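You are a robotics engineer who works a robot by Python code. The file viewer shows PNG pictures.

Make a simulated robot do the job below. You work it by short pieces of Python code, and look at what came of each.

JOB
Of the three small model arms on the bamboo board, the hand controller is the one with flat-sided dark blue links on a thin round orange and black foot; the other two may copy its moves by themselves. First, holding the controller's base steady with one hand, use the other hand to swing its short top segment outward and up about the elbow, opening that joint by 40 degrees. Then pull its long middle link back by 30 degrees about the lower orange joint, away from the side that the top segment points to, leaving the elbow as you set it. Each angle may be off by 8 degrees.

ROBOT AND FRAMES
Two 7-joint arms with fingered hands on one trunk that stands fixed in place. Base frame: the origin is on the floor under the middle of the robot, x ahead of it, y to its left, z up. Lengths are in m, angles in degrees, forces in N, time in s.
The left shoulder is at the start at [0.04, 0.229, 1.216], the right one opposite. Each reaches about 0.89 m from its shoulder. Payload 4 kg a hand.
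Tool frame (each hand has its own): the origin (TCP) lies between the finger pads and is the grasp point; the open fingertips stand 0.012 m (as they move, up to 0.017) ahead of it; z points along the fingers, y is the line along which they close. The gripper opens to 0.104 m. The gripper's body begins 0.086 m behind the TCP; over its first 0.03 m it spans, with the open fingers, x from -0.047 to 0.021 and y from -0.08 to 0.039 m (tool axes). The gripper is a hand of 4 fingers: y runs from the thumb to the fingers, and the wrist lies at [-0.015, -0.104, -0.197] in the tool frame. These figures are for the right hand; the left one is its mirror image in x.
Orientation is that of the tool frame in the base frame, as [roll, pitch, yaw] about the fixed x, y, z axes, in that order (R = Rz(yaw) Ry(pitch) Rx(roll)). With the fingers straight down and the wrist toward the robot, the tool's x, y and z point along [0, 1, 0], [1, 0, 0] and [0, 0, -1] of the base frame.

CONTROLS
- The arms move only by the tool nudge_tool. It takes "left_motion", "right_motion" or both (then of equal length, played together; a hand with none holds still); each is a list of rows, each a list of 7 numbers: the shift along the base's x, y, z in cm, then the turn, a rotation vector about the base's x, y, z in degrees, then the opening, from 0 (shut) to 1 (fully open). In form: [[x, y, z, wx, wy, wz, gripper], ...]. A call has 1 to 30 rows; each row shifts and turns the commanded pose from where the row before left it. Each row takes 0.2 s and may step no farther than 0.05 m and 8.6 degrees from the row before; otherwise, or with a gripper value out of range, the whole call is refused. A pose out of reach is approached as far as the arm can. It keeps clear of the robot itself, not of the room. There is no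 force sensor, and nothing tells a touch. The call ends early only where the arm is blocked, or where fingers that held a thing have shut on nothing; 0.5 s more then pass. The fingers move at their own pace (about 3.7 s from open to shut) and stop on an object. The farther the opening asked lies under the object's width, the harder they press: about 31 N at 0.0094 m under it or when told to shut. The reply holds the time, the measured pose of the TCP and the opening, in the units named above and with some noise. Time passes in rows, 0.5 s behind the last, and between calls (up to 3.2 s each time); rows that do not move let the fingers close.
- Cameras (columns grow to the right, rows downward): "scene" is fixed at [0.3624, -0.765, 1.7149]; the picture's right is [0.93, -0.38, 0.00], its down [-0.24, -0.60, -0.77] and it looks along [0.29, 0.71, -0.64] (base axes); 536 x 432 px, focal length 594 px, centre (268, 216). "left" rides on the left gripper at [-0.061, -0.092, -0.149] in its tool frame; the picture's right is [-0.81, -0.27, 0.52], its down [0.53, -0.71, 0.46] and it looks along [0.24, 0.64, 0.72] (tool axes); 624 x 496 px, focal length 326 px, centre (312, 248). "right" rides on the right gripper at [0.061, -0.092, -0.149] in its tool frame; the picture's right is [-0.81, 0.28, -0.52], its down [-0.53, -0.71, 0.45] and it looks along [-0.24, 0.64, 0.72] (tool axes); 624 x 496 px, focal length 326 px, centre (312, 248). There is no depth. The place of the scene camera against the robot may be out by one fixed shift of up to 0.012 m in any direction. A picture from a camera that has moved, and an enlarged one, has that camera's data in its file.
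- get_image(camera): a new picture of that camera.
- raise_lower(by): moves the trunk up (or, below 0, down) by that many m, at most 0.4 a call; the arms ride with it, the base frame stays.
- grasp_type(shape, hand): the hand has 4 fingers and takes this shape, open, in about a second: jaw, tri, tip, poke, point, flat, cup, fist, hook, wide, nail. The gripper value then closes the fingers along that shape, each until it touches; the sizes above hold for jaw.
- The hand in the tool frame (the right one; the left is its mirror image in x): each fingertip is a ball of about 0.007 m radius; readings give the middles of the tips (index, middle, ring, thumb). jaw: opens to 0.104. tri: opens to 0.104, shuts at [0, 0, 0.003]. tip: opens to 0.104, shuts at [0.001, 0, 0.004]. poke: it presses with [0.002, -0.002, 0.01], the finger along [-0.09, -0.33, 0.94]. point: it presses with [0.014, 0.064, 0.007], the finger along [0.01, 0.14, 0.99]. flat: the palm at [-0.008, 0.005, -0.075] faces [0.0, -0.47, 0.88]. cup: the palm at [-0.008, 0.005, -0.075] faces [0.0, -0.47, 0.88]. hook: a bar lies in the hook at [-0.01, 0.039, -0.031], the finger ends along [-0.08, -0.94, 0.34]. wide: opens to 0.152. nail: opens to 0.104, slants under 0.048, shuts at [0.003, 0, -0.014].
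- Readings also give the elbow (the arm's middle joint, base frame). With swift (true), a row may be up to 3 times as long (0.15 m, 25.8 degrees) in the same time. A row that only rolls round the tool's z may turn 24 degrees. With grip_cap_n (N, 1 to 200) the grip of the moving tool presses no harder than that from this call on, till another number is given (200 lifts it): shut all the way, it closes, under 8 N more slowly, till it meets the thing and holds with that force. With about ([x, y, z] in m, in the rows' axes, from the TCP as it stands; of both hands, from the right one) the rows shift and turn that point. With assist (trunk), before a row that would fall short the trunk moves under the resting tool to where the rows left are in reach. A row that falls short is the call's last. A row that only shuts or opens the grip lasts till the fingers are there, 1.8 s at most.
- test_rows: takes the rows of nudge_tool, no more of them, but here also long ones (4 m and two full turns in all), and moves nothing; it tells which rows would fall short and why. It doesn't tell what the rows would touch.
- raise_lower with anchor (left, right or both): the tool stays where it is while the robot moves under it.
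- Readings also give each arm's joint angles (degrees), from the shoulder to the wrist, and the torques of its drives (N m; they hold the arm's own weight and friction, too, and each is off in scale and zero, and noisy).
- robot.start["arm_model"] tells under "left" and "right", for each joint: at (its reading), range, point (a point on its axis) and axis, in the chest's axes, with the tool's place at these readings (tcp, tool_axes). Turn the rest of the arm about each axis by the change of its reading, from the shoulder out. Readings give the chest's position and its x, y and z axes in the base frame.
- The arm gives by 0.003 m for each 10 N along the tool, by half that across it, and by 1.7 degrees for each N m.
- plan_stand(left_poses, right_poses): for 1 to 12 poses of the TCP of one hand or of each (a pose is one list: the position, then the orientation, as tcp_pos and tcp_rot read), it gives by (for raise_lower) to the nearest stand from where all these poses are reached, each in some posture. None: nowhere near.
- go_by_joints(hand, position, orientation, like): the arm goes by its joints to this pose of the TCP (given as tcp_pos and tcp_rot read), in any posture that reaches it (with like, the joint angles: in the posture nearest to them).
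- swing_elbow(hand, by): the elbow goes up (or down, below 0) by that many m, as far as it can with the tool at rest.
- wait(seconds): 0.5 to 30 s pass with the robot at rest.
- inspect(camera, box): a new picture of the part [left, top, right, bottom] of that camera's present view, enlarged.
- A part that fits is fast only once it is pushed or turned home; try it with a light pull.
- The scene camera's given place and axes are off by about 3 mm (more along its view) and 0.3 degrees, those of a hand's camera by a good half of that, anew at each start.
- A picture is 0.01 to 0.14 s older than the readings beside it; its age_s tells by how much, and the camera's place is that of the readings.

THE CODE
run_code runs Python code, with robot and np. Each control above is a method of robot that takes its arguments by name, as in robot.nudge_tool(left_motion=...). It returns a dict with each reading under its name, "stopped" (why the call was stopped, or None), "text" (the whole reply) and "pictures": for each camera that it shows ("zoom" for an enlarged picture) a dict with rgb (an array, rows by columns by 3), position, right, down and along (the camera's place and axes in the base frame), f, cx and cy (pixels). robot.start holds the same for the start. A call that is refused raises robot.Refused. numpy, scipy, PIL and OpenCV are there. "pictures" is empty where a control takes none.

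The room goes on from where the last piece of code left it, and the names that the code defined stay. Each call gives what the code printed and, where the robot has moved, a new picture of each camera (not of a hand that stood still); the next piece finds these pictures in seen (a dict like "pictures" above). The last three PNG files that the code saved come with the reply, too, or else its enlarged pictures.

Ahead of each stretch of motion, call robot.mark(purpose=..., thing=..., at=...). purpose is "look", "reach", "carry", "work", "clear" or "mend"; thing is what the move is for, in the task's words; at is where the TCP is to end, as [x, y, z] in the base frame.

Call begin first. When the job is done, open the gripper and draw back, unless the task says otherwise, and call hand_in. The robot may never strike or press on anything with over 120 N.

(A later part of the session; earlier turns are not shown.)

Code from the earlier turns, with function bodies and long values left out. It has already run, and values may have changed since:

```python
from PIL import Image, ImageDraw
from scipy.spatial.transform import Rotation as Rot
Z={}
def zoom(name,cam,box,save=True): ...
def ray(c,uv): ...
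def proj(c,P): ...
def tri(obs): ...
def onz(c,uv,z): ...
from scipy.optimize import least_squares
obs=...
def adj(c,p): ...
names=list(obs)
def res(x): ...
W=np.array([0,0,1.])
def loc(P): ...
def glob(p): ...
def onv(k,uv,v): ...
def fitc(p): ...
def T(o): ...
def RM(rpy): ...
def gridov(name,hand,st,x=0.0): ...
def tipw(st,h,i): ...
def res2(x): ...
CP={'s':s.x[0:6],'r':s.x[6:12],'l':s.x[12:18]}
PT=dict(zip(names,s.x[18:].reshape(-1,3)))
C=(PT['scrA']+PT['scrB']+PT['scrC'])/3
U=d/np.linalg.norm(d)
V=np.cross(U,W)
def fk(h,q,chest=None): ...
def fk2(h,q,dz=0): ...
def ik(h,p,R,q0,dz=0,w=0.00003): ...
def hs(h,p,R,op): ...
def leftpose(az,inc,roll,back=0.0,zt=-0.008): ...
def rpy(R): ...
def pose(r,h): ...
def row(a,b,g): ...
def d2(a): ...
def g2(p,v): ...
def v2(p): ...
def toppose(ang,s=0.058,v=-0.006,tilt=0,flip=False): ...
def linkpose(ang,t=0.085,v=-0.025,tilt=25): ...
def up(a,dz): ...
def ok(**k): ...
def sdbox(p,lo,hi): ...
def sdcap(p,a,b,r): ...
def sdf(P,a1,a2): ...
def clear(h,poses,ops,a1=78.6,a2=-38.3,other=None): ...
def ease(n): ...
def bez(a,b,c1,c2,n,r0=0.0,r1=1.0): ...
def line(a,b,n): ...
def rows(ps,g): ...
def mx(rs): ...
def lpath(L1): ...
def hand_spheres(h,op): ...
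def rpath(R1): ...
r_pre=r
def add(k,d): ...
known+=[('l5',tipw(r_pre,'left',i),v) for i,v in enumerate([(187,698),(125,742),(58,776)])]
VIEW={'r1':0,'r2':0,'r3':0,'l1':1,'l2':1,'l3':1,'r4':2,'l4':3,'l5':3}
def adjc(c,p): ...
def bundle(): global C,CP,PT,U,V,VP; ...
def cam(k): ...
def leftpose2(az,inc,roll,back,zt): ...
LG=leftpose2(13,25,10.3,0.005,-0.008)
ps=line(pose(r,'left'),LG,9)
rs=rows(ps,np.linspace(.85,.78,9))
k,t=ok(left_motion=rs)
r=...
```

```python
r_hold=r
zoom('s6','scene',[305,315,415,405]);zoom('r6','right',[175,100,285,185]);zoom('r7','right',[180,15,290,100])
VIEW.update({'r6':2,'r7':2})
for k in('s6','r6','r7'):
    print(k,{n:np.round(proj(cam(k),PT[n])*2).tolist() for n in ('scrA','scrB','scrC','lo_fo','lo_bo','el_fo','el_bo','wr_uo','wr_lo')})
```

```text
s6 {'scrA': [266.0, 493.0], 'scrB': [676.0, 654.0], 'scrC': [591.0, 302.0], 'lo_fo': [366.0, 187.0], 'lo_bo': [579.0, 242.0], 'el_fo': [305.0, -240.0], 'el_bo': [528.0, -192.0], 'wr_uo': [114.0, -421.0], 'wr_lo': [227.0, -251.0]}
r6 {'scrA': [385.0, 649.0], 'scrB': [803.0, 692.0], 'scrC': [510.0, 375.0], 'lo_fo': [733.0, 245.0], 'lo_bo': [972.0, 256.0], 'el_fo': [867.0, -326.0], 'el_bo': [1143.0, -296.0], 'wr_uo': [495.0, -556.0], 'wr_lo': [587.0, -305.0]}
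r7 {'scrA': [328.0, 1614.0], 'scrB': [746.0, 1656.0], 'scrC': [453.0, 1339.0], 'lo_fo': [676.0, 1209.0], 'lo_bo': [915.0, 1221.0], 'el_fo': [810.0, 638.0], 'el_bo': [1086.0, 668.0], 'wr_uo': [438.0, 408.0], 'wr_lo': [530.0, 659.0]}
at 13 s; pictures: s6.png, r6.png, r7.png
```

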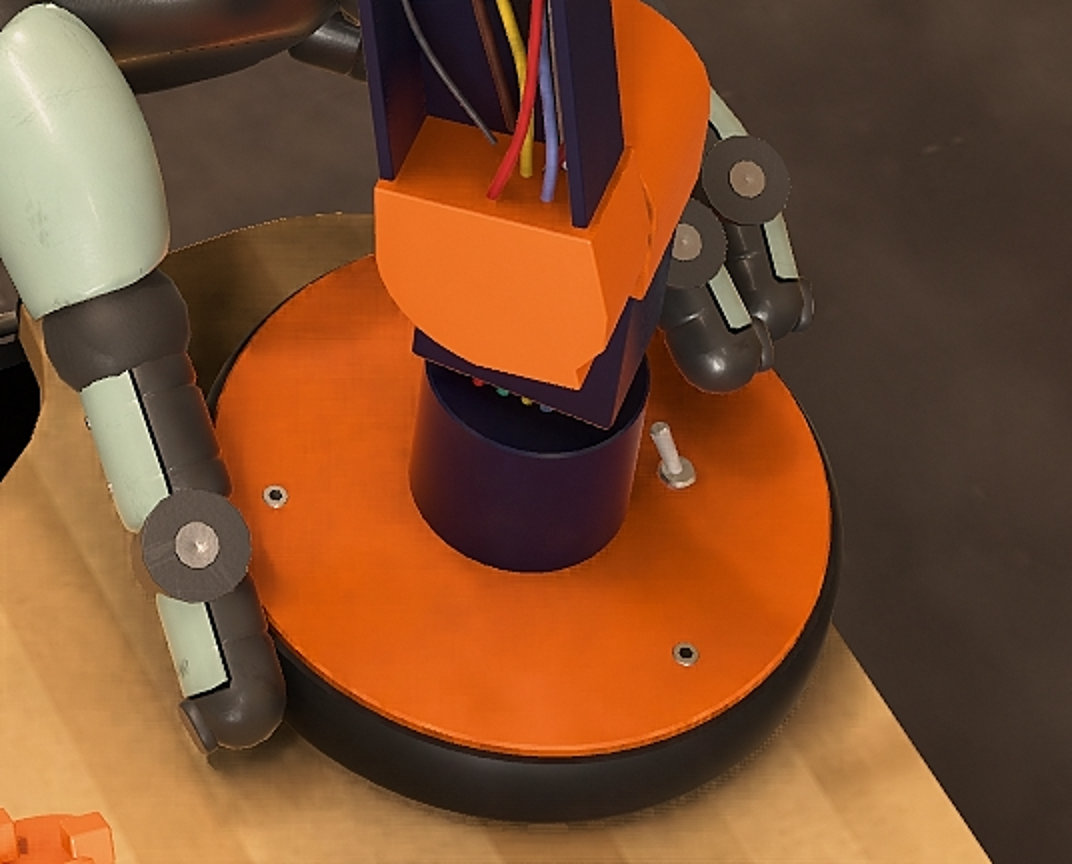

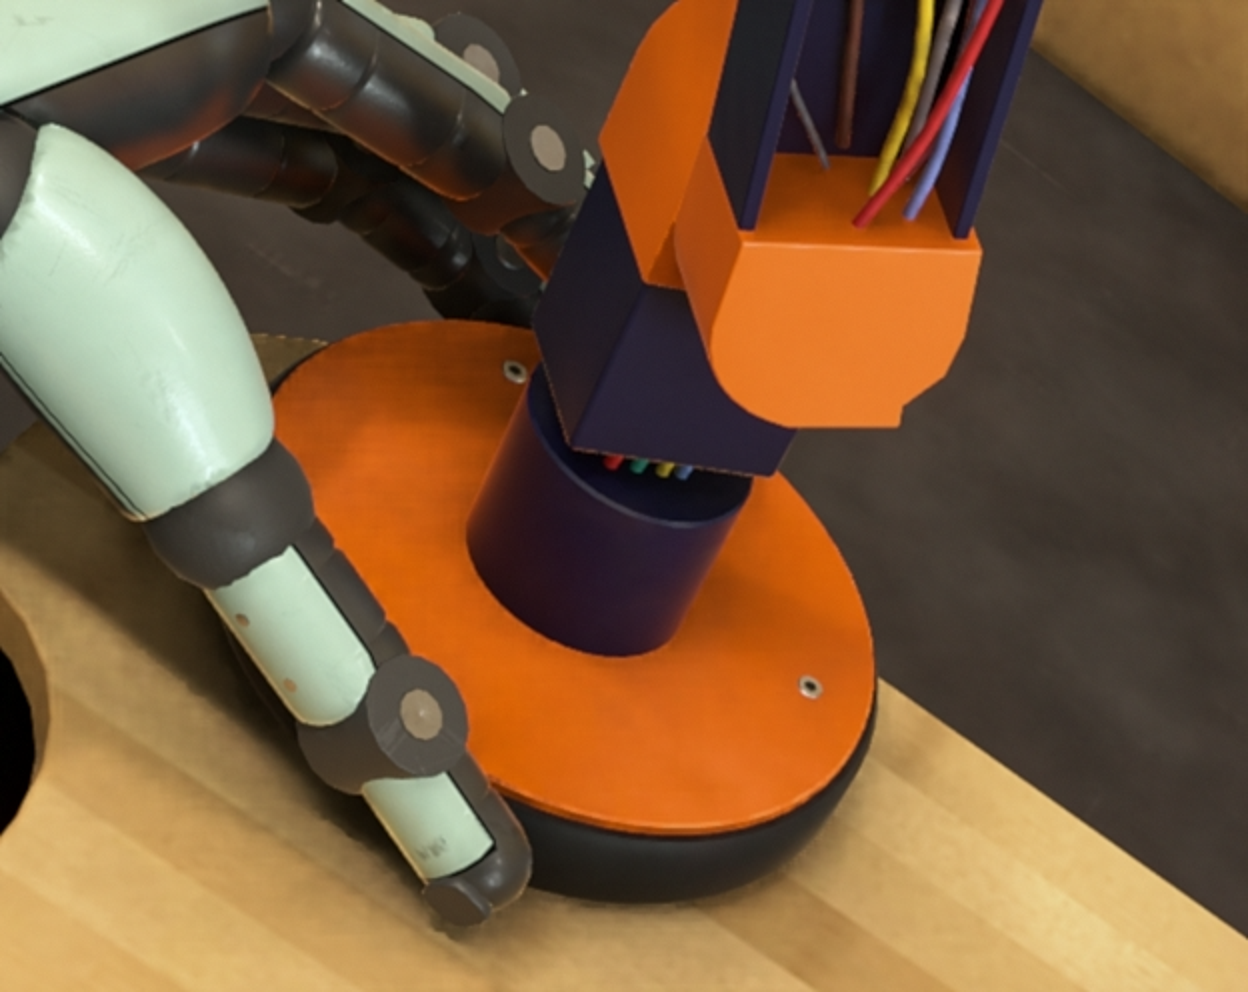

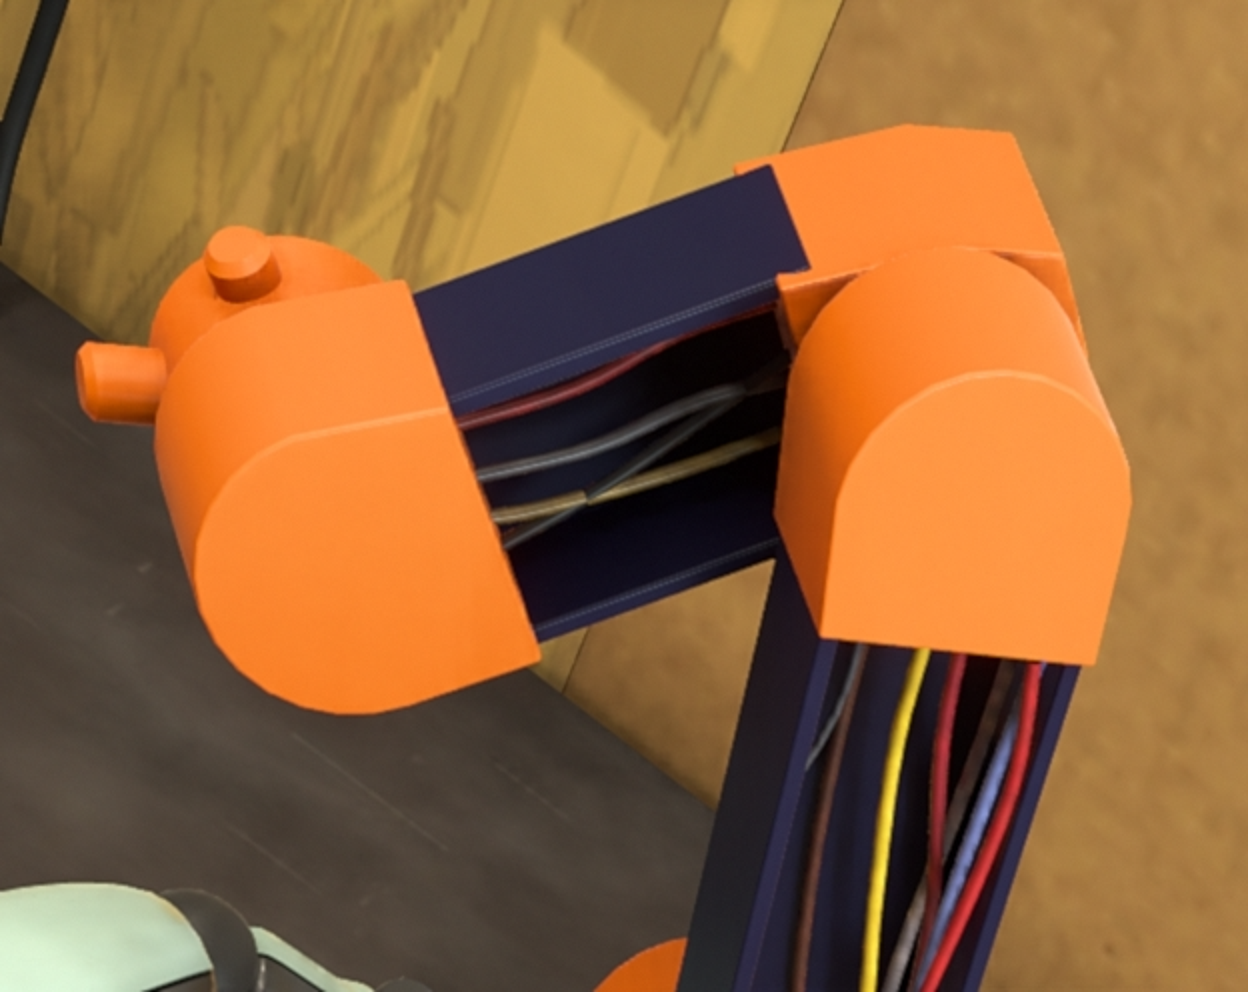

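```python
vo=-0.0327
p=np.array([onv('r1',q,vo) for q in [(834,520),(850,475),(885,437),(935,413),(990,406),(1045,418),(1090,450),(1115,495)]]+[onv('s1',q,vo) for q in [(456,415),(466,375),(500,346),(560,334),(620,350),(680,385),(720,425),(741,465)]]);print('elbow',fitc(p[:,[0,2]]*1000))
p=np.array([onv('r2',q,vo) for q in [(698,420),(712,452),(745,475),(790,484),(893,462),(935,435)]]+[onv('s2',q,vo) for q in [(366,260),(380,298),(410,330),(460,360),(567,370),(592,350)]]);print('shoulder',fitc(p[:,[0,2]]*1000))
p=np.array([onv('r1',q,-0.0121) for q in [(325,460),(275,483),(238,530),(228,585),(250,640),(310,682),(380,694),(440,685)]]+[onv('s1',q,-0.0121) for q in [(130,324),(95,345),(79,395),(95,460),(150,515),(230,548),(290,548)]]);print('head',fitc(p[:,[0,2]]*1000))
MOD={n:loc(PT[n]) for n in names};C00=C.copy();U00=U.copy()
print((MOD['wr_uo']+MOD['wr_lo'])/2,np.degrees(np.arctan2(*(MOD['wr_uo']-MOD['wr_lo'])[[2,0]]))-90)
```

```text
elbow (array([ 24.289 , 194.0922]), np.float64(16.125573395450115), array([-0.1011,  0.2219,  0.4338,  0.2658, -0.0185, -0.3469, -0.5053, -0.1246, -0.267 , -0.2177, -0.1863,  0.215 , -0.0231,  0.0051,  0.251 ,
        0.3636]))
shoulder (array([ 1.0284, 84.0583]), np.float64(17.654915924888957), array([-0.151 , -0.0306,  0.1235, -0.007 , -0.1019,  0.4912, -0.1389,  0.2715,  0.1486, -0.1826, -0.2192, -0.2189]))
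head (array([ 75.1294, 153.4615]), np.float64(16.913919681422634), array([ 0.0766,  0.1007, -0.3638, -0.3448,  0.0333,  0.162 ,  0.0285,  0.0297,  0.303 ,  0.0535, -0.4406,  0.408 ,  0.3431, -0.1341, -0.2838]))
[ 0.0623 -0.0121  0.1624] -36.9923758376856
at 13 s; pictures: none, as the robot has not moved
```

```python
SH=np.array([0.0008,0.084]);EL=np.array([0.0233,0.194]);A1=float(np.degrees(np.arctan2(*(EL-SH)[::-1])));A2=-38.0
def rot2(p,c,a):
    a=np.radians(a);M=np.array([[np.cos(a),-np.sin(a)],[np.sin(a),np.cos(a)]]);p=np.array(p,float);p[[0,2]]=c+M@(p[[0,2]]-c);return p
def body(n): return 0 if n[:3]=='scr' else 1 if n[:3]=='ped' else 2 if n[:3] in('lo_','el_') else 3
def place(n,x):
    # x: dx,dy,dz (mm), foot yaw, turret yaw, shoulder back, elbow open (deg)
    p=MOD[n].copy();b=body(n)
    if b>=3:p=rot2(p,EL,x[6])
    if b>=2:p=rot2(p,SH,x[5])
    w=p[0]*U00+p[1]*np.cross(U00,W)+p[2]*W
    return C00+np.array(x[:3])/1000+Rot.from_euler('z',x[3]+(x[4] if b else 0),degrees=True).apply(w)
def fitstate(ob,x0,sig=(2,2,.5,2,1,30,30)):
    def f(x): return np.r_[np.concatenate([(proj(cam(k),place(n,x))-np.array(v)/2)/(.0005*Z[k]['f']/np.linalg.norm(place(n,x0)-Z[k]['position'])) for k,d in ob.items() for n,v in d.items()]),(x-x0)/np.array(sig)]
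    s=least_squares(f,np.array(x0,float),loss='soft_l1');print('state',np.round(s.x,2),'resid mm',np.round(s.fun[:-7]*.5,1));return s.x
def setstate(x):
    global C,U,V
    C=C00+x[:3]/1000;U=Rot.from_euler('z',x[3]+x[4],degrees=True).apply(U00);V=np.cross(U,W)
X=fitstate({'s6':{'scrA':(275,495),'scrB':(685,653),'lo_fo':(377,186),'lo_bo':(590,240),'ped_fo':(414,351),'ped_bo':(610,428)},'r6':{'scrB':(810,686),'scrC':(515,371),'lo_fo':(743,242),'lo_bo':(979,252)},'r7':{'el_fo':(821,636),'el_bo':(1094,664),'wr_uo':(447,408),'wr_lo':(540,657),'wr_ui':(404,282),'btn1':(237,251),'eb_tbi':(1012,134)}},np.zeros(7))
setstate(X)
LH=('left',*pose(r,'left'),.093)
RP=toppose(A2,s=0.064,v=-0.058)
rp=rpath(pose(r,'right'));rs=rows(rp,np.r_[np.linspace(1,.48,16),[.48]*8])
print(mx(rs),clear('right',rp,np.linspace(.104,.05,25),a1=A1,a2=A2,other=LH))
print(ok(right_motion=rows(rp+[toppose(a,s=.062) for a in (A2,-25,-12,2,8)],.4)))
k,t=ok(right_motion=rs)
if k:
    robot.mark(purpose='reach',thing="the controller's short top segment",at=[float(x) for x in toppose(A2,s=.062)[0]])
    r=robot.nudge_tool(right_motion=rs);print(r['text']);print(RP[0],rpy(RP[1]))
```

```text
state [ 1.28 -0.42  0.22  0.39 -0.11 -0.07 -0.12] resid mm [ 0.  -0.3  0.2 -0.1 -0.1 -0.   0.   0.1 -0.1 -0.1  0.1 -0.1 -0.1  0.1  0.   0.1 -0.1 -0.   0.1  0.  -0.2  0.   0.   0.1  0.1  0.1 -0.   0.2 -0.
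 -0.  -0.1 -0.1  0.1  0.1]
(np.float64(2.353431280227076), np.float64(7.898045366797342)) {'foot': (108, 'ring', 23), 'ped': (53, 'index', 23), 'toggle': (137, 'middle', 23), 'link': (25, 'index', 23), 'top': (39, 'middle', 24), 'knob': (57, 'middle', 24), 'board': (111, 'ring', 23), 'arm2': (29, 'palmA', 19), 'arm3': (92, 'index', 21), 'hand': (51, 'ring', 24)}
(True, 'every row is in reach')
time_s: 19.3
left_tcp_pos: [0.6915, -0.3197, 0.986]
left_tcp_rot: [156.6, 63.6, 81.8]
left_opening: 0.093
left_shape: wide
left_fingertips: [[-0.0064, 0.0408, 0.006], [0.0094, 0.0549, 0.0035], [0.027, 0.0531, -0.0001], [-0.001, -0.0535, 0.0027]]
left_joint angles: [76.2, -17.2, -88.5, 44.2, 2.6, -27.3, 144.5]
left_joint torques: [22.11, -3.87, 4.55, 2.0, -0.04, 0.42, -0.09]
left_elbow: [0.3512, 0.0995, 1.0795]
right_tcp_pos: [0.6031, -0.3031, 1.1386]
right_tcp_rot: [-90.0, -38.3, -49.0]
right_opening: 0.0498
right_shape: jaw
right_fingertips: [[0.0056, 0.0325, 0.0033], [-0.0106, 0.0317, 0.0034], [-0.0264, 0.0336, 0.0005], [0.0, -0.0334, 0.0031]]
right_joint angles: [-16.0, 143.0, -4.2, 120.1, 145.3, 14.2, 124.1]
right_joint torques: [9.81, 9.02, 6.3, -4.71, -0.14, 0.93, -0.02]
right_elbow: [0.1449, -0.4377, 1.4089]
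right joints allow a turn about the tool's z of: [90.0, -360.0]
trunk travel left (down, up): [-0.361, 0.146]
chest position: [0.0152, 0.0002, 1.1541]
chest axes: [[0.9999, 0.0, -0.0131], [0.0, 1.0, -0.0002], [0.0131, 0.0002, 0.9999]]
[ 0.6042 -0.3034  1.1378] [-90.    -38.    -48.812]
at 19 s; pictures: scene, right
```

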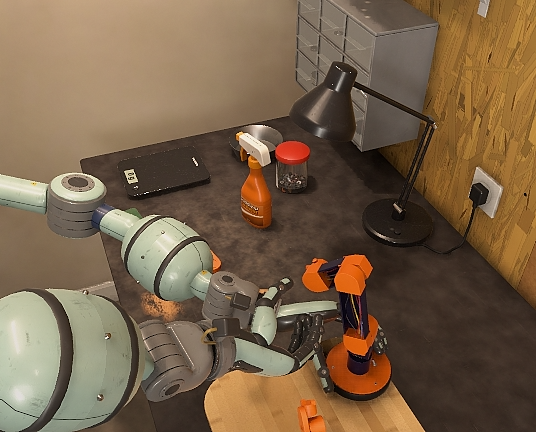

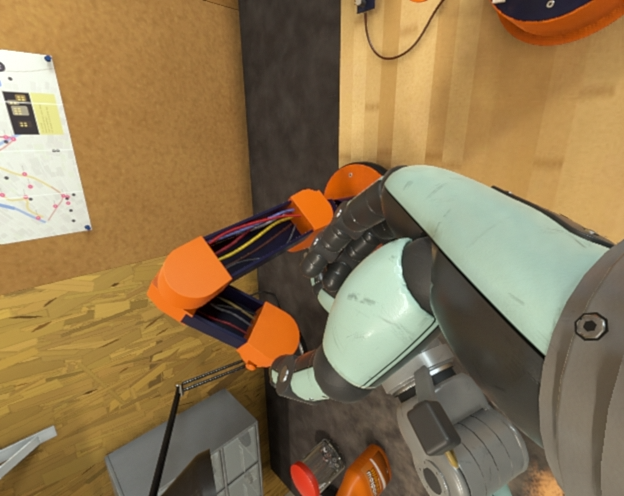

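```python
r_rp=r
zoom('r8','right',[130,160,410,410]);zoom('s8','scene',[240,245,400,385])
def overlay(k,x,r=None,h='right'):
    im=Image.open(k+'.png').convert('RGB');d=ImageDraw.Draw(im);o={}
    for n in names:
        u,v=proj(cam(k),place(n,x))*2;d.ellipse([u-2,v-2,u+2,v+2],fill='cyan');o[n]=(round(u),round(v))
    if r:
        for i in range(4):
            P=tipw(r,h,i);u,v=proj(cam(k),P)*2;q=2*.0072*Z[k]['f']/((P-Z[k]['position'])@Z[k]['along']);d.ellipse([u-q,v-q,u+q,v+q],outline='lime')
    im.save(k+'.png');print(k,o)
overlay('r8',X,r);overlay('s8',X,r)
```

```text
r8 {'scrA': (1074, 276), 'scrB': (940, 62), 'scrC': (879, 280), 'lo_fo': (800, 281), 'lo_bo': (705, 151), 'lo_fi': (755, 323), 'el_fo': (471, 475), 'el_bo': (349, 306), 'el_fi': (430, 522), 'wr_uo': (528, 729), 'wr_lo': (605, 567), 'wr_ui': (487, 757), 'btn1': (541, 824), 'btn2': (658, 832), 'eb_tbo': (154, 488), 'eb_tbi': (133, 534), 'blue_ei': (266, 643), 'blue_eo': (289, 614), 'ped_fo': (928, 263), 'ped_bo': (866, 155), 'ped_fi': (874, 308)}
s8 {'scrA': (615, 749), 'scrB': (880, 851), 'scrC': (823, 625), 'lo_fo': (680, 551), 'lo_bo': (817, 587), 'lo_fi': (711, 496), 'el_fo': (640, 278), 'el_bo': (785, 308), 'el_fi': (671, 218), 'wr_uo': (517, 162), 'wr_lo': (590, 271), 'wr_ui': (551, 106), 'btn1': (504, 87), 'btn2': (454, 133), 'eb_tbo': (779, 120), 'eb_tbi': (811, 61), 'blue_ei': (693, 69), 'blue_eo': (665, 116), 'ped_fo': (704, 657), 'ped_bo': (831, 707), 'ped_fi': (740, 588)}
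at 19 s; pictures: r8.png, s8.png
```

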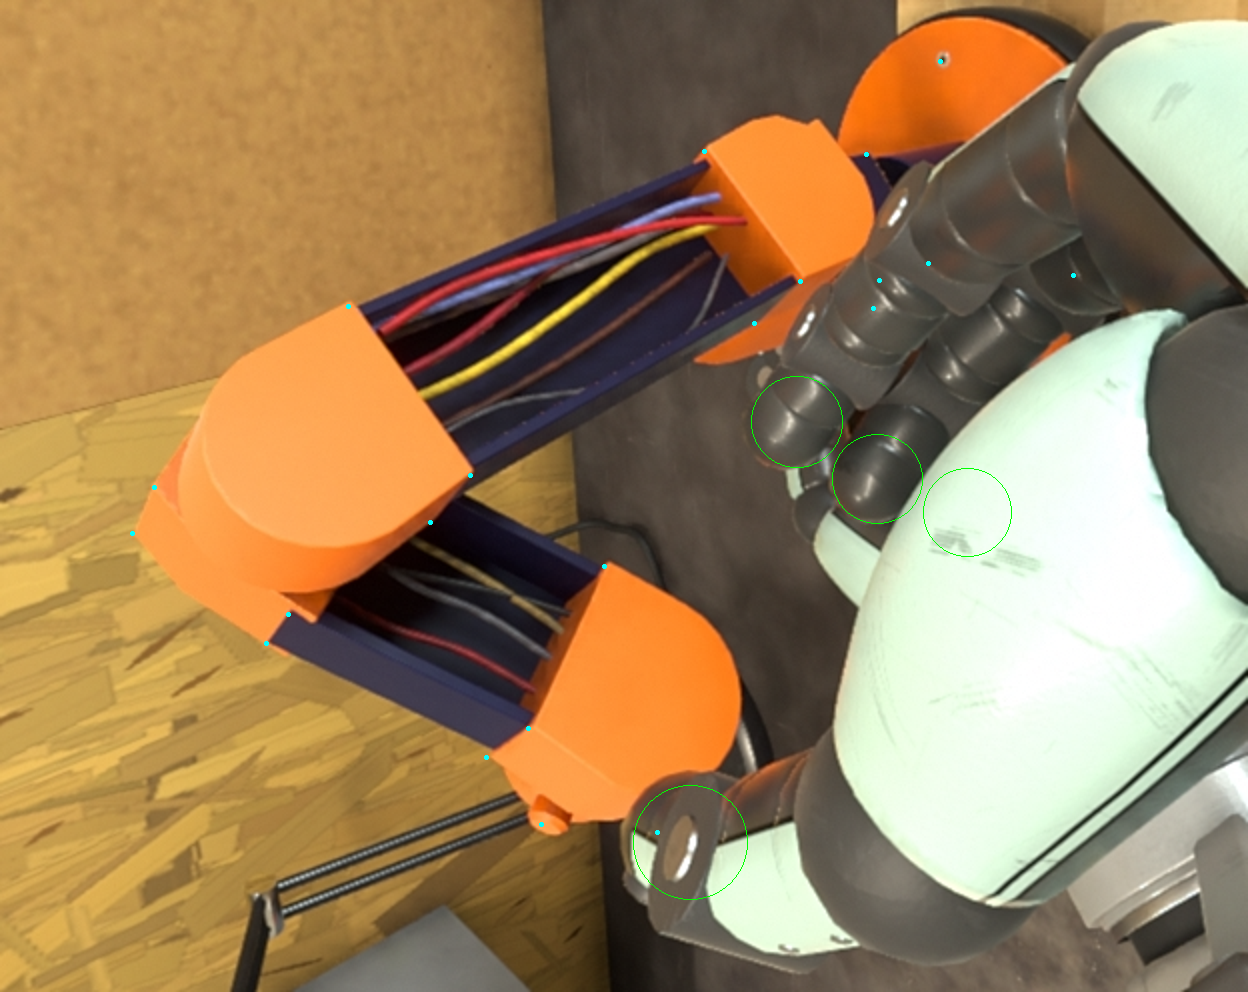

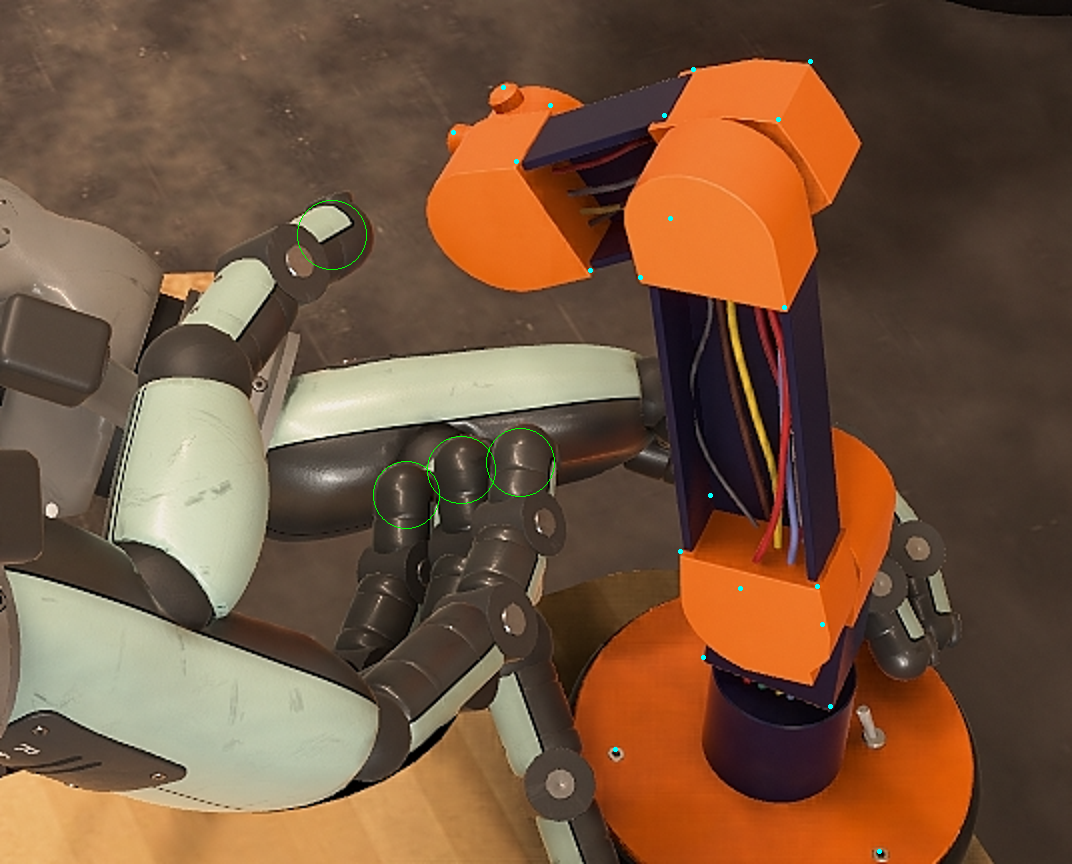

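```python
p,R=pose(r,'right')
J={}
for n,o in {'DIP':{'s8':(546,524),'r8':(806,325)},'PIP':{'s8':(513,620),'r8':(897,208)},'thIP':{'s8':(299,261),'r8':(681,848)}}.items():
    P,e=T(o);J[n]=R.T@(P-p);print(n,J[n],e)
for s_,tilt in((.062,0),(.064,0),(.063,8),(.063,15)):
    g=toppose(A2,s=s_,v=-0.006,tilt=tilt)
    P=np.array([g[0]+g[1]@(J[n]-[.007,0,0]) for n in('DIP','PIP')]+[g[0]+g[1]@np.array([.006,.0325,.003])])
    print(s_,tilt,(sdf(P,A1,A2)['link']-.009)*1000,loc(P)*1000)
    print(ok(right_motion=rows([pose(r,'right')]+[toppose(a,s=s_,tilt=tilt) for a in (A2,-30,-22,-14,-6,2,8)],.4)))
```

```text
DIP [ 0.014   0.0396 -0.009 ] [[-0.0, -0.3], [0.3, -0.3]]
PIP [ 0.0172  0.0418 -0.0357] [[-0.2, 0.9], [-1.0, 0.8]]
thIP [ 0.0092 -0.0419 -0.0172] [[-0.1, -0.1], [0.0, -0.4]]
0.062 0 [ 6.5718  6.2166 13.2985] [[ 42.222  -15.0076 128.9608]
 [ 38.3703 -41.6514 129.1307]
 [ 47.4196  -3.     133.9126]]
(True, 'every row is in reach')
0.064 0 [ 8.3626  7.6399 14.8932] [[ 43.7981 -15.0076 127.7295]
 [ 39.9463 -41.6514 127.8993]
 [ 48.9956  -3.     132.6813]]
(True, 'every row is in reach')
0.063 8 [ 8.6511 11.2607 13.4216] [[ 44.0519 -15.9007 127.5312]
 [ 43.1463 -42.7221 125.3992]
 [ 47.9246  -3.8642 133.518 ]]
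(False, 'right hand would fall short: row 1, 2 (row 1: joint 2, 5 at its end (1 is at the shoulder); short by 0.01 m and 2.0 degrees; another posture of the arm reaches the last pose; with assist the robot looks for a place from which the rows are in reach)')
0.063 15 [ 9.7697 14.9465 12.9187] [[ 45.0364 -16.5246 126.762 ]
 [ 46.703  -43.0731 122.6204]
 [ 47.7569  -4.6551 133.6491]]
(False, 'right hand would fall short: row 1, 2, 3, 4, 5 (row 1: joint 2, 5 at its end (1 is at the shoulder); short by 0.024 m and 7.0 degrees; another posture of the arm reaches the last pose; with assist the robot looks for a place from which the rows are in reach)')
at 19 s; pictures: scene
```

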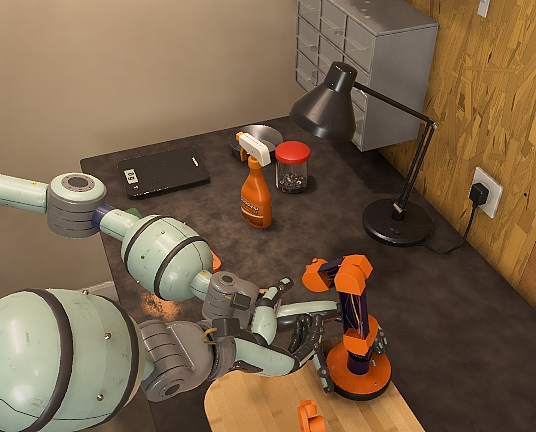

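```python
def TP(a,v=-0.0065): return toppose(a,s=.062,v=v)
RG=TP(A2)
print(ok(right_motion=rows([RP,RG,TP(-18),TP(2),TP(2,-.06),linkpose(A1,v=-.07,tilt=30),linkpose(A1,tilt=30),linkpose(A1+32,tilt=30)],.4)))
ps=line(RP,RG,8);rs=rows(ps,.48)
k,t=ok(right_motion=rs);print(t)
if k:
    robot.mark(purpose='reach',thing="the controller's short top segment",at=[float(x) for x in RG[0]])
    r=robot.nudge_tool(right_motion=rs);print(r['stopped'],r['right_tcp_pos'],r['right_tcp_rot'],RG[0],rpy(RG[1]))
    if r['stopped'] is None and np.linalg.norm(np.array(r['right_tcp_pos'])-RG[0])<0.0025:
        r=robot.nudge_tool(right_motion=[[0,0,0,0,0,0,0.25]],grip_cap_n=15)
    print(r['text'])
zoom('r9','right',[100,100,450,460]);zoom('s9','scene',[260,235,420,405]);overlay('r9',X,r);overlay('s9',X,r)
```

```text
(True, 'every row is in reach')
every row is in reach
None [0.6443, -0.2709, 1.1407] [-90.0, -38.3, -49.0] [ 0.6439 -0.2707  1.139 ] [-90.    -38.    -48.812]
time_s: 22.9
left_tcp_pos: [0.6915, -0.3198, 0.986]
left_tcp_rot: [156.7, 63.5, 81.9]
left_opening: 0.0923
left_shape: wide
left_fingertips: [[-0.006, 0.0381, 0.0058], [0.0099, 0.0551, 0.004], [0.0263, 0.0526, -0.0002], [-0.0016, -0.0533, 0.0031]]
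left_joint angles: [77.1, -17.2, -90.6, 44.2, 2.9, -27.4, 146.7]
left_joint torques: [20.76, -4.33, 4.62, 1.29, -0.02, 0.32, -0.09]
left_elbow: [0.3512, 0.0987, 1.0832]
right_tcp_pos: [0.6428, -0.2717, 1.139]
right_tcp_rot: [-90.1, -38.1, -48.9]
right_opening: 0.0284
right_shape: jaw
right_fingertips: [[0.0063, 0.0218, 0.004], [-0.0115, 0.0224, 0.0038], [-0.0266, 0.017, -0.0001], [0.0003, -0.0208, 0.002]]
right_joint angles: [-23.9, 146.6, 4.1, 114.3, 158.0, 13.8, 116.2]
right_joint torques: [12.25, 8.2, 6.95, -4.78, -0.15, 0.99, 0.01]
right_elbow: [0.1836, -0.4185, 1.4066]
right joints allow a turn about the tool's z of: [80.0, 0.0]
trunk travel left (down, up): [-0.361, 0.146]
chest position: [0.0146, 0.0002, 1.1555]
chest axes: [[0.9999, 0.0, -0.0132], [0.0, 1.0, -0.0001], [0.0132, 0.0001, 0.9999]]
r9 {'scrA': (1037, 278), 'scrB': (927, 114), 'scrC': (870, 293), 'lo_fo': (853, 256), 'lo_bo': (774, 151), 'lo_fi': (809, 296), 'el_fo': (613, 384), 'el_bo': (507, 241), 'el_fi': (571, 433), 'wr_uo': (657, 606), 'wr_lo': (708, 478), 'wr_ui': (613, 636), 'btn1': (655, 694), 'btn2': (746, 703), 'eb_tbo': (342, 392), 'eb_tbi': (319, 441), 'blue_ei': (432, 535), 'blue_eo': (457, 504), 'ped_fo': (929, 263), 'ped_bo': (877, 180), 'ped_fi': (879, 304)}
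s9 {'scrA': (500, 668), 'scrB': (717, 752), 'scrC': (671, 565), 'lo_fo': (553, 505), 'lo_bo': (666, 534), 'lo_fi': (578, 459), 'el_fo': (520, 279), 'el_bo': (639, 304), 'el_fi': (545, 231), 'wr_uo': (419, 184), 'wr_lo': (479, 274), 'wr_ui': (446, 138), 'btn1': (408, 123), 'btn2': (366, 160), 'eb_tbo': (634, 150), 'eb_tbi': (661, 101), 'blue_ei': (564, 108), 'blue_eo': (541, 146), 'ped_fo': (573, 592), 'ped_bo': (677, 633), 'ped_fi': (602, 535)}
at 23 s; pictures: scene, right, r9.png, s9.png
```

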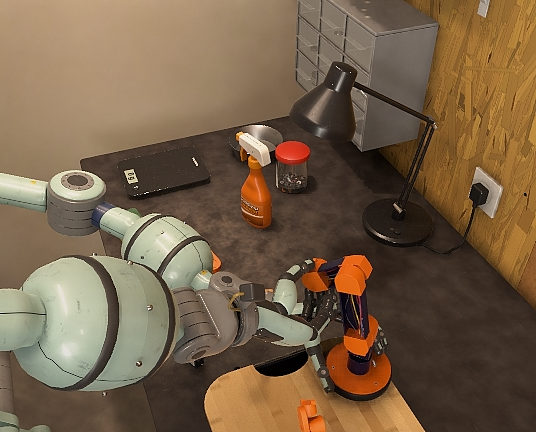

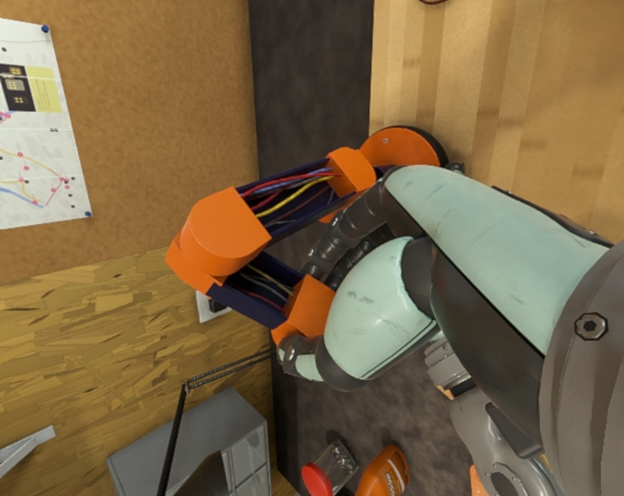

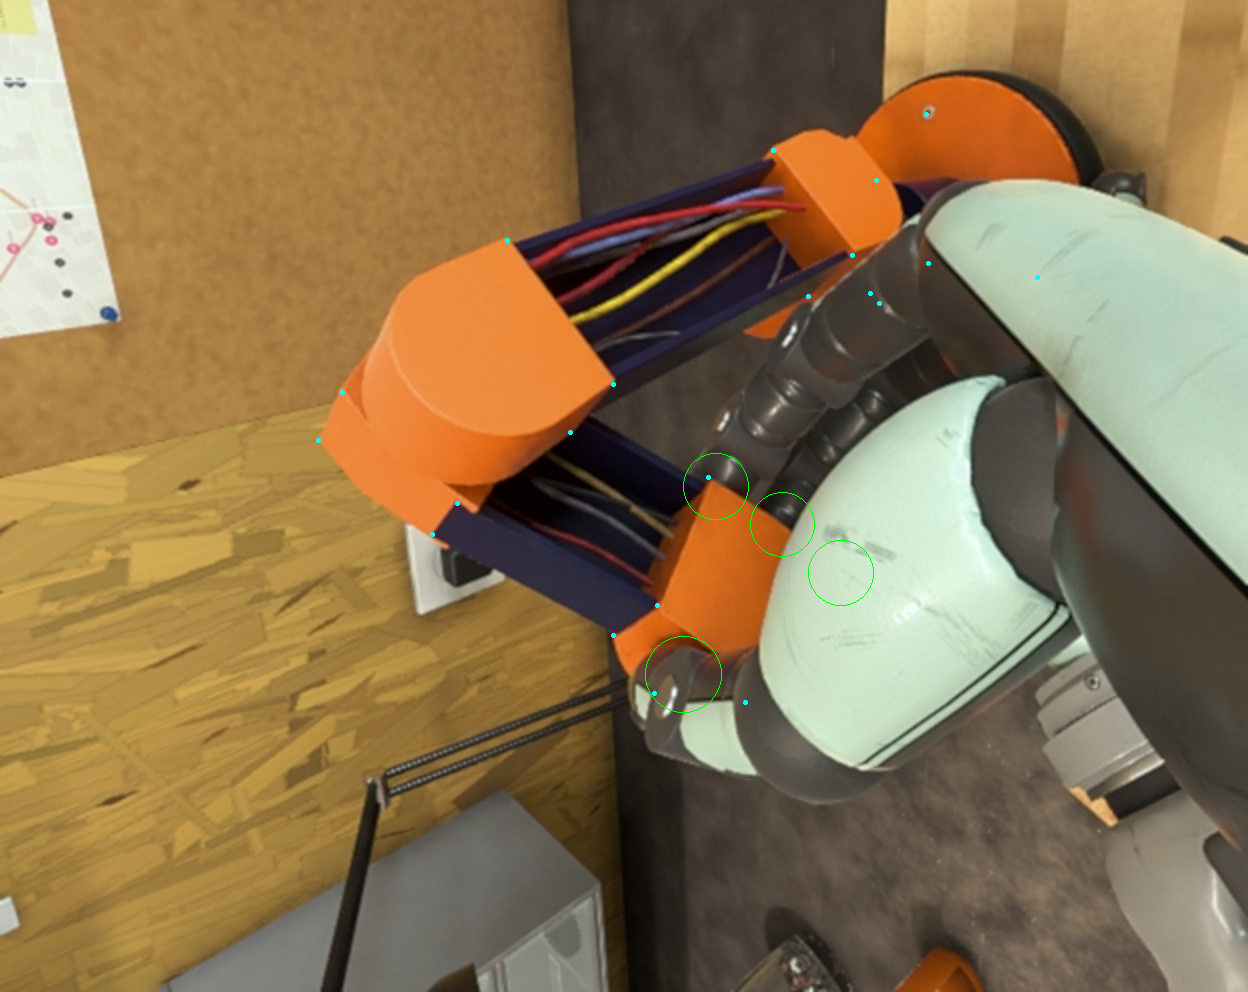

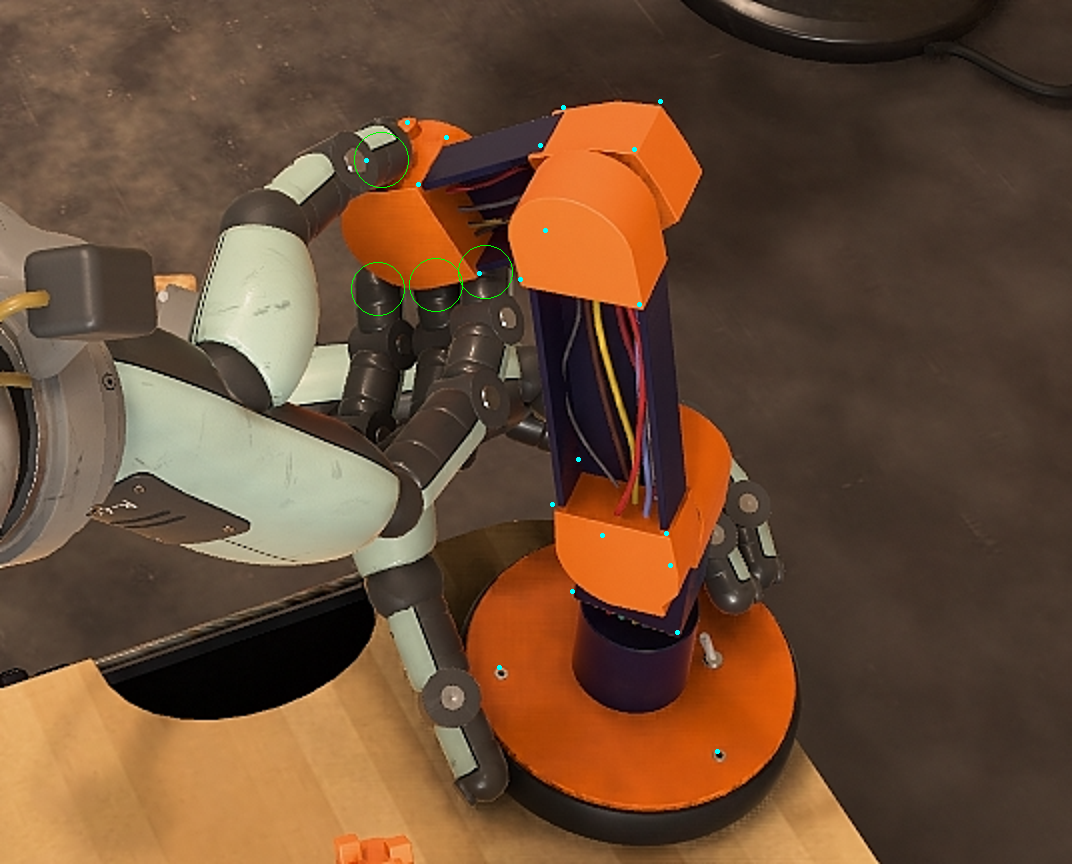

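```python
ps=[TP(A2+16*t) for t in ease(8)];rs=rows(ps,.25)
print(ok(right_motion=rows(ps+[TP(A2+16+24*t) for t in ease(10)[1:]],.25)))
k,t=ok(right_motion=rs);print(t)
if k:
    robot.mark(purpose='work',thing="the controller's short top segment",at=[float(x) for x in TP(A2+40)[0]])
    r=robot.nudge_tool(right_motion=rs);print(r['text']);print(ps[-1][0],rpy(ps[-1][1]))
    X1=X+np.array([0,0,0,0,0,0,16])
    zoom('r10','right',[100,60,450,420]);zoom('s10','scene',[260,235,420,432]);overlay('r10',X1,r);overlay('s10',X1,r)
```

```text
(True, 'every row is in reach')
every row is in reach
time_s: 25.0
left_tcp_pos: [0.6912, -0.32, 0.9863]
left_tcp_rot: [156.7, 63.5, 81.9]
left_opening: 0.0932
left_shape: wide
left_fingertips: [[-0.006, 0.0381, 0.0058], [0.0099, 0.0551, 0.004], [0.0277, 0.0531, 0.0008], [-0.0016, -0.0541, 0.0031]]
left_joint angles: [77.2, -17.2, -90.6, 44.3, 3.0, -27.5, 146.7]
left_joint torques: [21.05, -3.49, 4.19, 1.59, -0.01, 0.12, -0.15]
left_elbow: [0.3512, 0.0987, 1.0832]
right_tcp_pos: [0.6383, -0.2652, 1.1542]
right_tcp_rot: [-90.5, -22.1, -48.7]
right_opening: 0.0291
right_shape: jaw
right_fingertips: [[0.0063, 0.0218, 0.004], [-0.0115, 0.0224, 0.0038], [-0.0266, 0.017, -0.0001], [0.0001, -0.0222, 0.0014]]
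right_joint angles: [-22.1, 140.1, 10.0, 110.0, 149.6, -4.3, 133.9]
right_joint torques: [11.88, 7.93, 8.71, -5.19, 0.1, 1.26, -0.11]
right_elbow: [0.1687, -0.4445, 1.3918]
right joints allow a turn about the tool's z of: [70.0, -10.0]
trunk travel left (down, up): [-0.361, 0.146]
chest position: [0.0157, 0.0006, 1.154]
chest axes: [[0.9999, 0.0, -0.0132], [0.0, 1.0, -0.0002], [0.0132, 0.0002, 0.9999]]
[ 0.6383 -0.2642  1.154 ] [-90.    -22.    -48.812]
r10 {'scrA': (935, 253), 'scrB': (800, 102), 'scrC': (771, 292), 'lo_fo': (780, 277), 'lo_bo': (682, 183), 'lo_fi': (740, 322), 'el_fo': (608, 468), 'el_bo': (467, 345), 'el_fi': (567, 518), 'wr_uo': (655, 720), 'wr_lo': (706, 591), 'wr_ui': (611, 750), 'btn1': (653, 808), 'btn2': (744, 816), 'eb_tbo': (338, 507), 'eb_tbi': (314, 555), 'blue_ei': (428, 649), 'blue_eo': (454, 618), 'ped_fo': (835, 260), 'ped_bo': (769, 183), 'ped_fi': (791, 307)}
s10 {'scrA': (505, 576), 'scrB': (692, 649), 'scrC': (652, 488), 'lo_fo': (551, 436), 'lo_bo': (648, 461), 'lo_fi': (572, 396), 'el_fo': (523, 241), 'el_bo': (625, 263), 'el_fi': (544, 199), 'wr_uo': (427, 122), 'wr_lo': (455, 202), 'wr_ui': (451, 82), 'btn1': (414, 58), 'btn2': (364, 78), 'eb_tbo': (635, 141), 'eb_tbi': (658, 99), 'blue_ei': (569, 85), 'blue_eo': (549, 117), 'ped_fo': (568, 511), 'ped_bo': (658, 546), 'ped_fi': (593, 462)}
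at 25 s; pictures: scene, right, r10.png, s10.png
```

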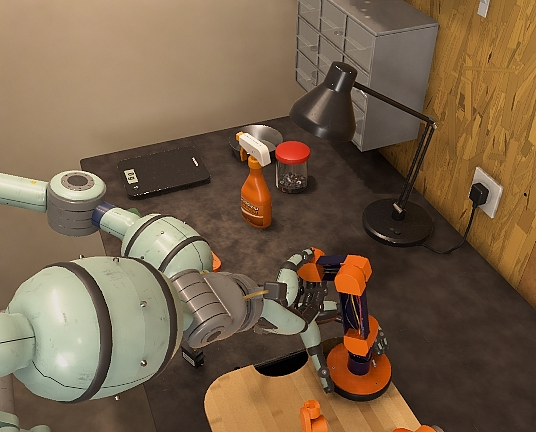

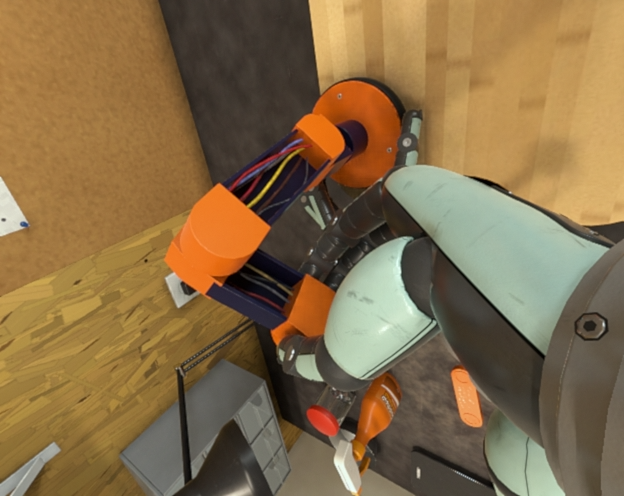

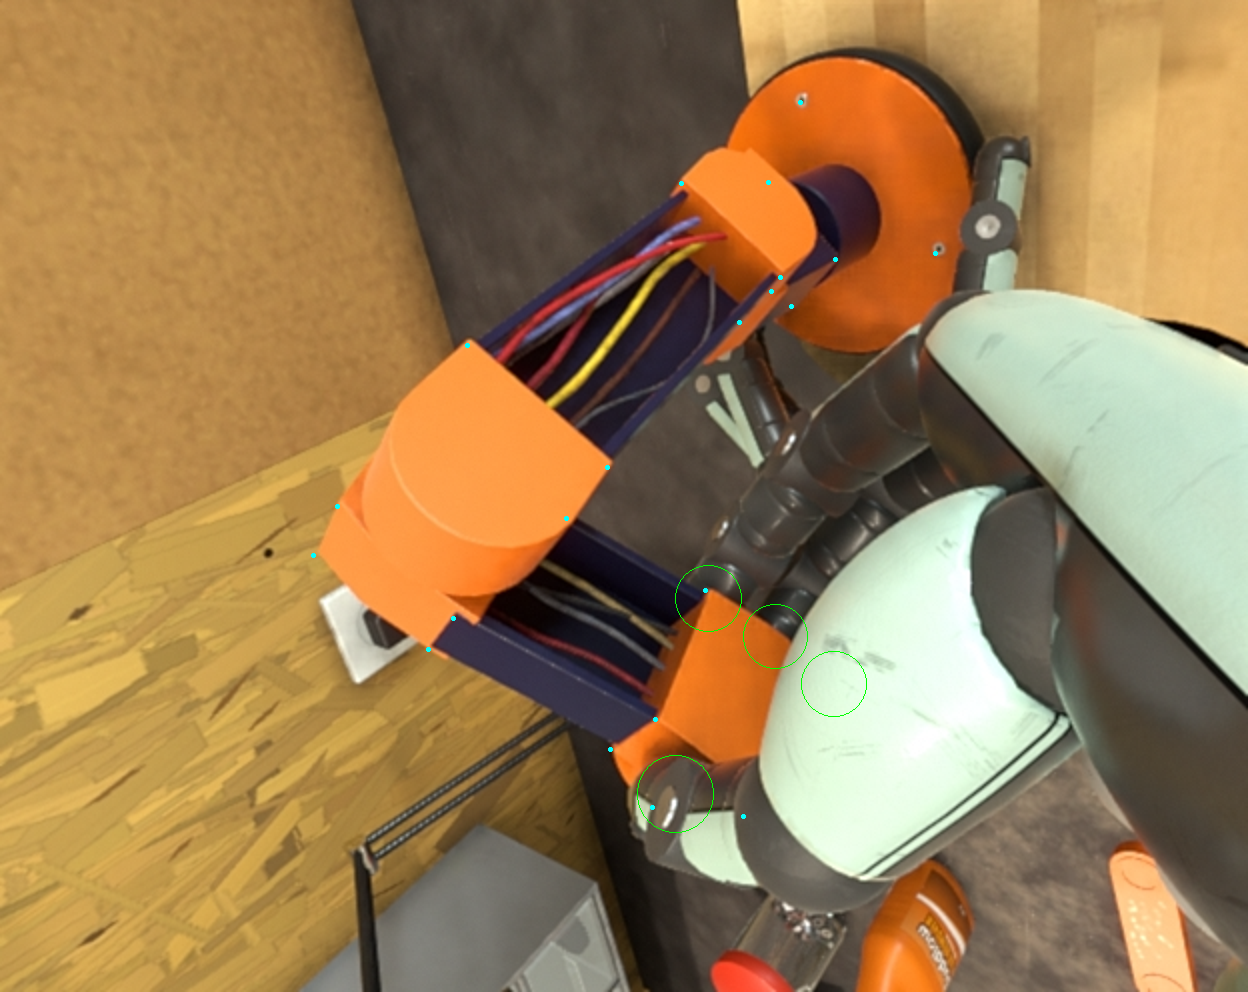

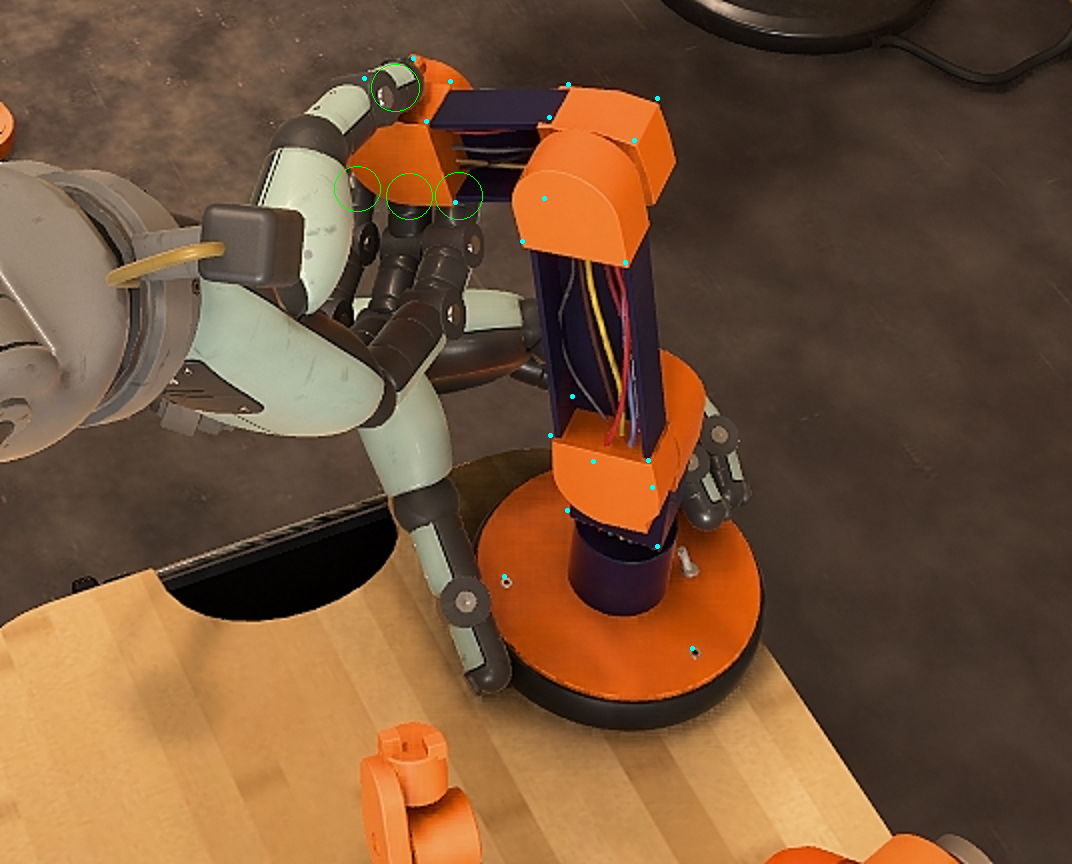

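```python
zoom('s10b','scene',[370,390,470,432],save=False)
ps=[TP(A2+16+24*t) for t in ease(10)];rs=rows(ps,.25)
r=robot.nudge_tool(right_motion=rs);print(r['text']);print(ps[-1][0],rpy(ps[-1][1]))
RC=ps[-1]
X1=X+np.array([0,0,0,0,0,0,40])
zoom('r11','right',[100,30,450,400]);zoom('s11','scene',[260,215,480,432]);overlay('r11',X1,r);overlay('s11',X1,r)
```

```text
time_s: 27.5
left_tcp_pos: [0.6917, -0.3201, 0.986]
left_tcp_rot: [156.0, 63.5, 81.3]
left_opening: 0.0926
left_shape: wide
left_fingertips: [[-0.0053, 0.0408, 0.0065], [0.0099, 0.0551, 0.004], [0.026, 0.0524, 0.0012], [0.0005, -0.0543, 0.0032]]
left_joint angles: [77.1, -17.3, -90.5, 44.2, 2.6, -27.4, 146.8]
left_joint torques: [21.26, -3.44, 4.16, 1.6, 0.19, 0.16, -0.17]
left_elbow: [0.3518, 0.0973, 1.0824]
right_tcp_pos: [0.6352, -0.2609, 1.1792]
right_tcp_rot: [-90.4, 1.7, -49.1]
right_opening: 0.0287
right_shape: jaw
right_fingertips: [[0.0045, 0.021, 0.0046], [-0.0115, 0.0224, 0.0038], [-0.0266, 0.017, -0.0001], [-0.0005, -0.0215, 0.0029]]
right_joint angles: [-28.7, 127.3, 28.4, 100.4, 147.6, -30.0, 148.2]
right_joint torques: [12.72, 9.44, 10.91, -3.97, 0.29, 0.79, -0.18]
right_elbow: [0.1702, -0.4945, 1.3354]
right joints allow a turn about the tool's z of: [50.0, -30.0]
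trunk travel left (down, up): [-0.361, 0.146]
chest position: [0.016, 0.0005, 1.1542]
chest axes: [[0.9999, 0.0, -0.0135], [0.0, 1.0, -0.0002], [0.0135, 0.0002, 0.9999]]
[ 0.6353 -0.2608  1.1794] [-90.      2.    -48.812]
r11 {'scrA': (753, 151), 'scrB': (576, 15), 'scrC': (594, 224), 'lo_fo': (648, 234), 'lo_bo': (524, 160), 'lo_fi': (615, 286), 'el_fo': (589, 489), 'el_bo': (421, 414), 'el_fi': (553, 541), 'wr_uo': (653, 777), 'wr_lo': (703, 653), 'wr_ui': (609, 807), 'btn1': (650, 864), 'btn2': (739, 873), 'eb_tbo': (345, 568), 'eb_tbi': (322, 616), 'blue_ei': (433, 708), 'blue_eo': (457, 677), 'ped_fo': (667, 186), 'ped_bo': (578, 119), 'ped_fi': (632, 242)}
s11 {'scrA': (388, 603), 'scrB': (559, 669), 'scrC': (522, 523), 'lo_fo': (430, 475), 'lo_bo': (518, 498), 'lo_fi': (450, 439), 'el_fo': (404, 299), 'el_bo': (497, 318), 'el_fi': (424, 260), 'wr_uo': (327, 145), 'wr_lo': (318, 212), 'wr_ui': (350, 109), 'btn1': (316, 73), 'btn2': (258, 71), 'eb_tbo': (519, 226), 'eb_tbi': (540, 188), 'blue_ei': (464, 150), 'blue_eo': (446, 180), 'ped_fo': (445, 543), 'ped_bo': (527, 575), 'ped_fi': (469, 499)}
at 28 s; pictures: scene, right, r11.png, s11.png
```

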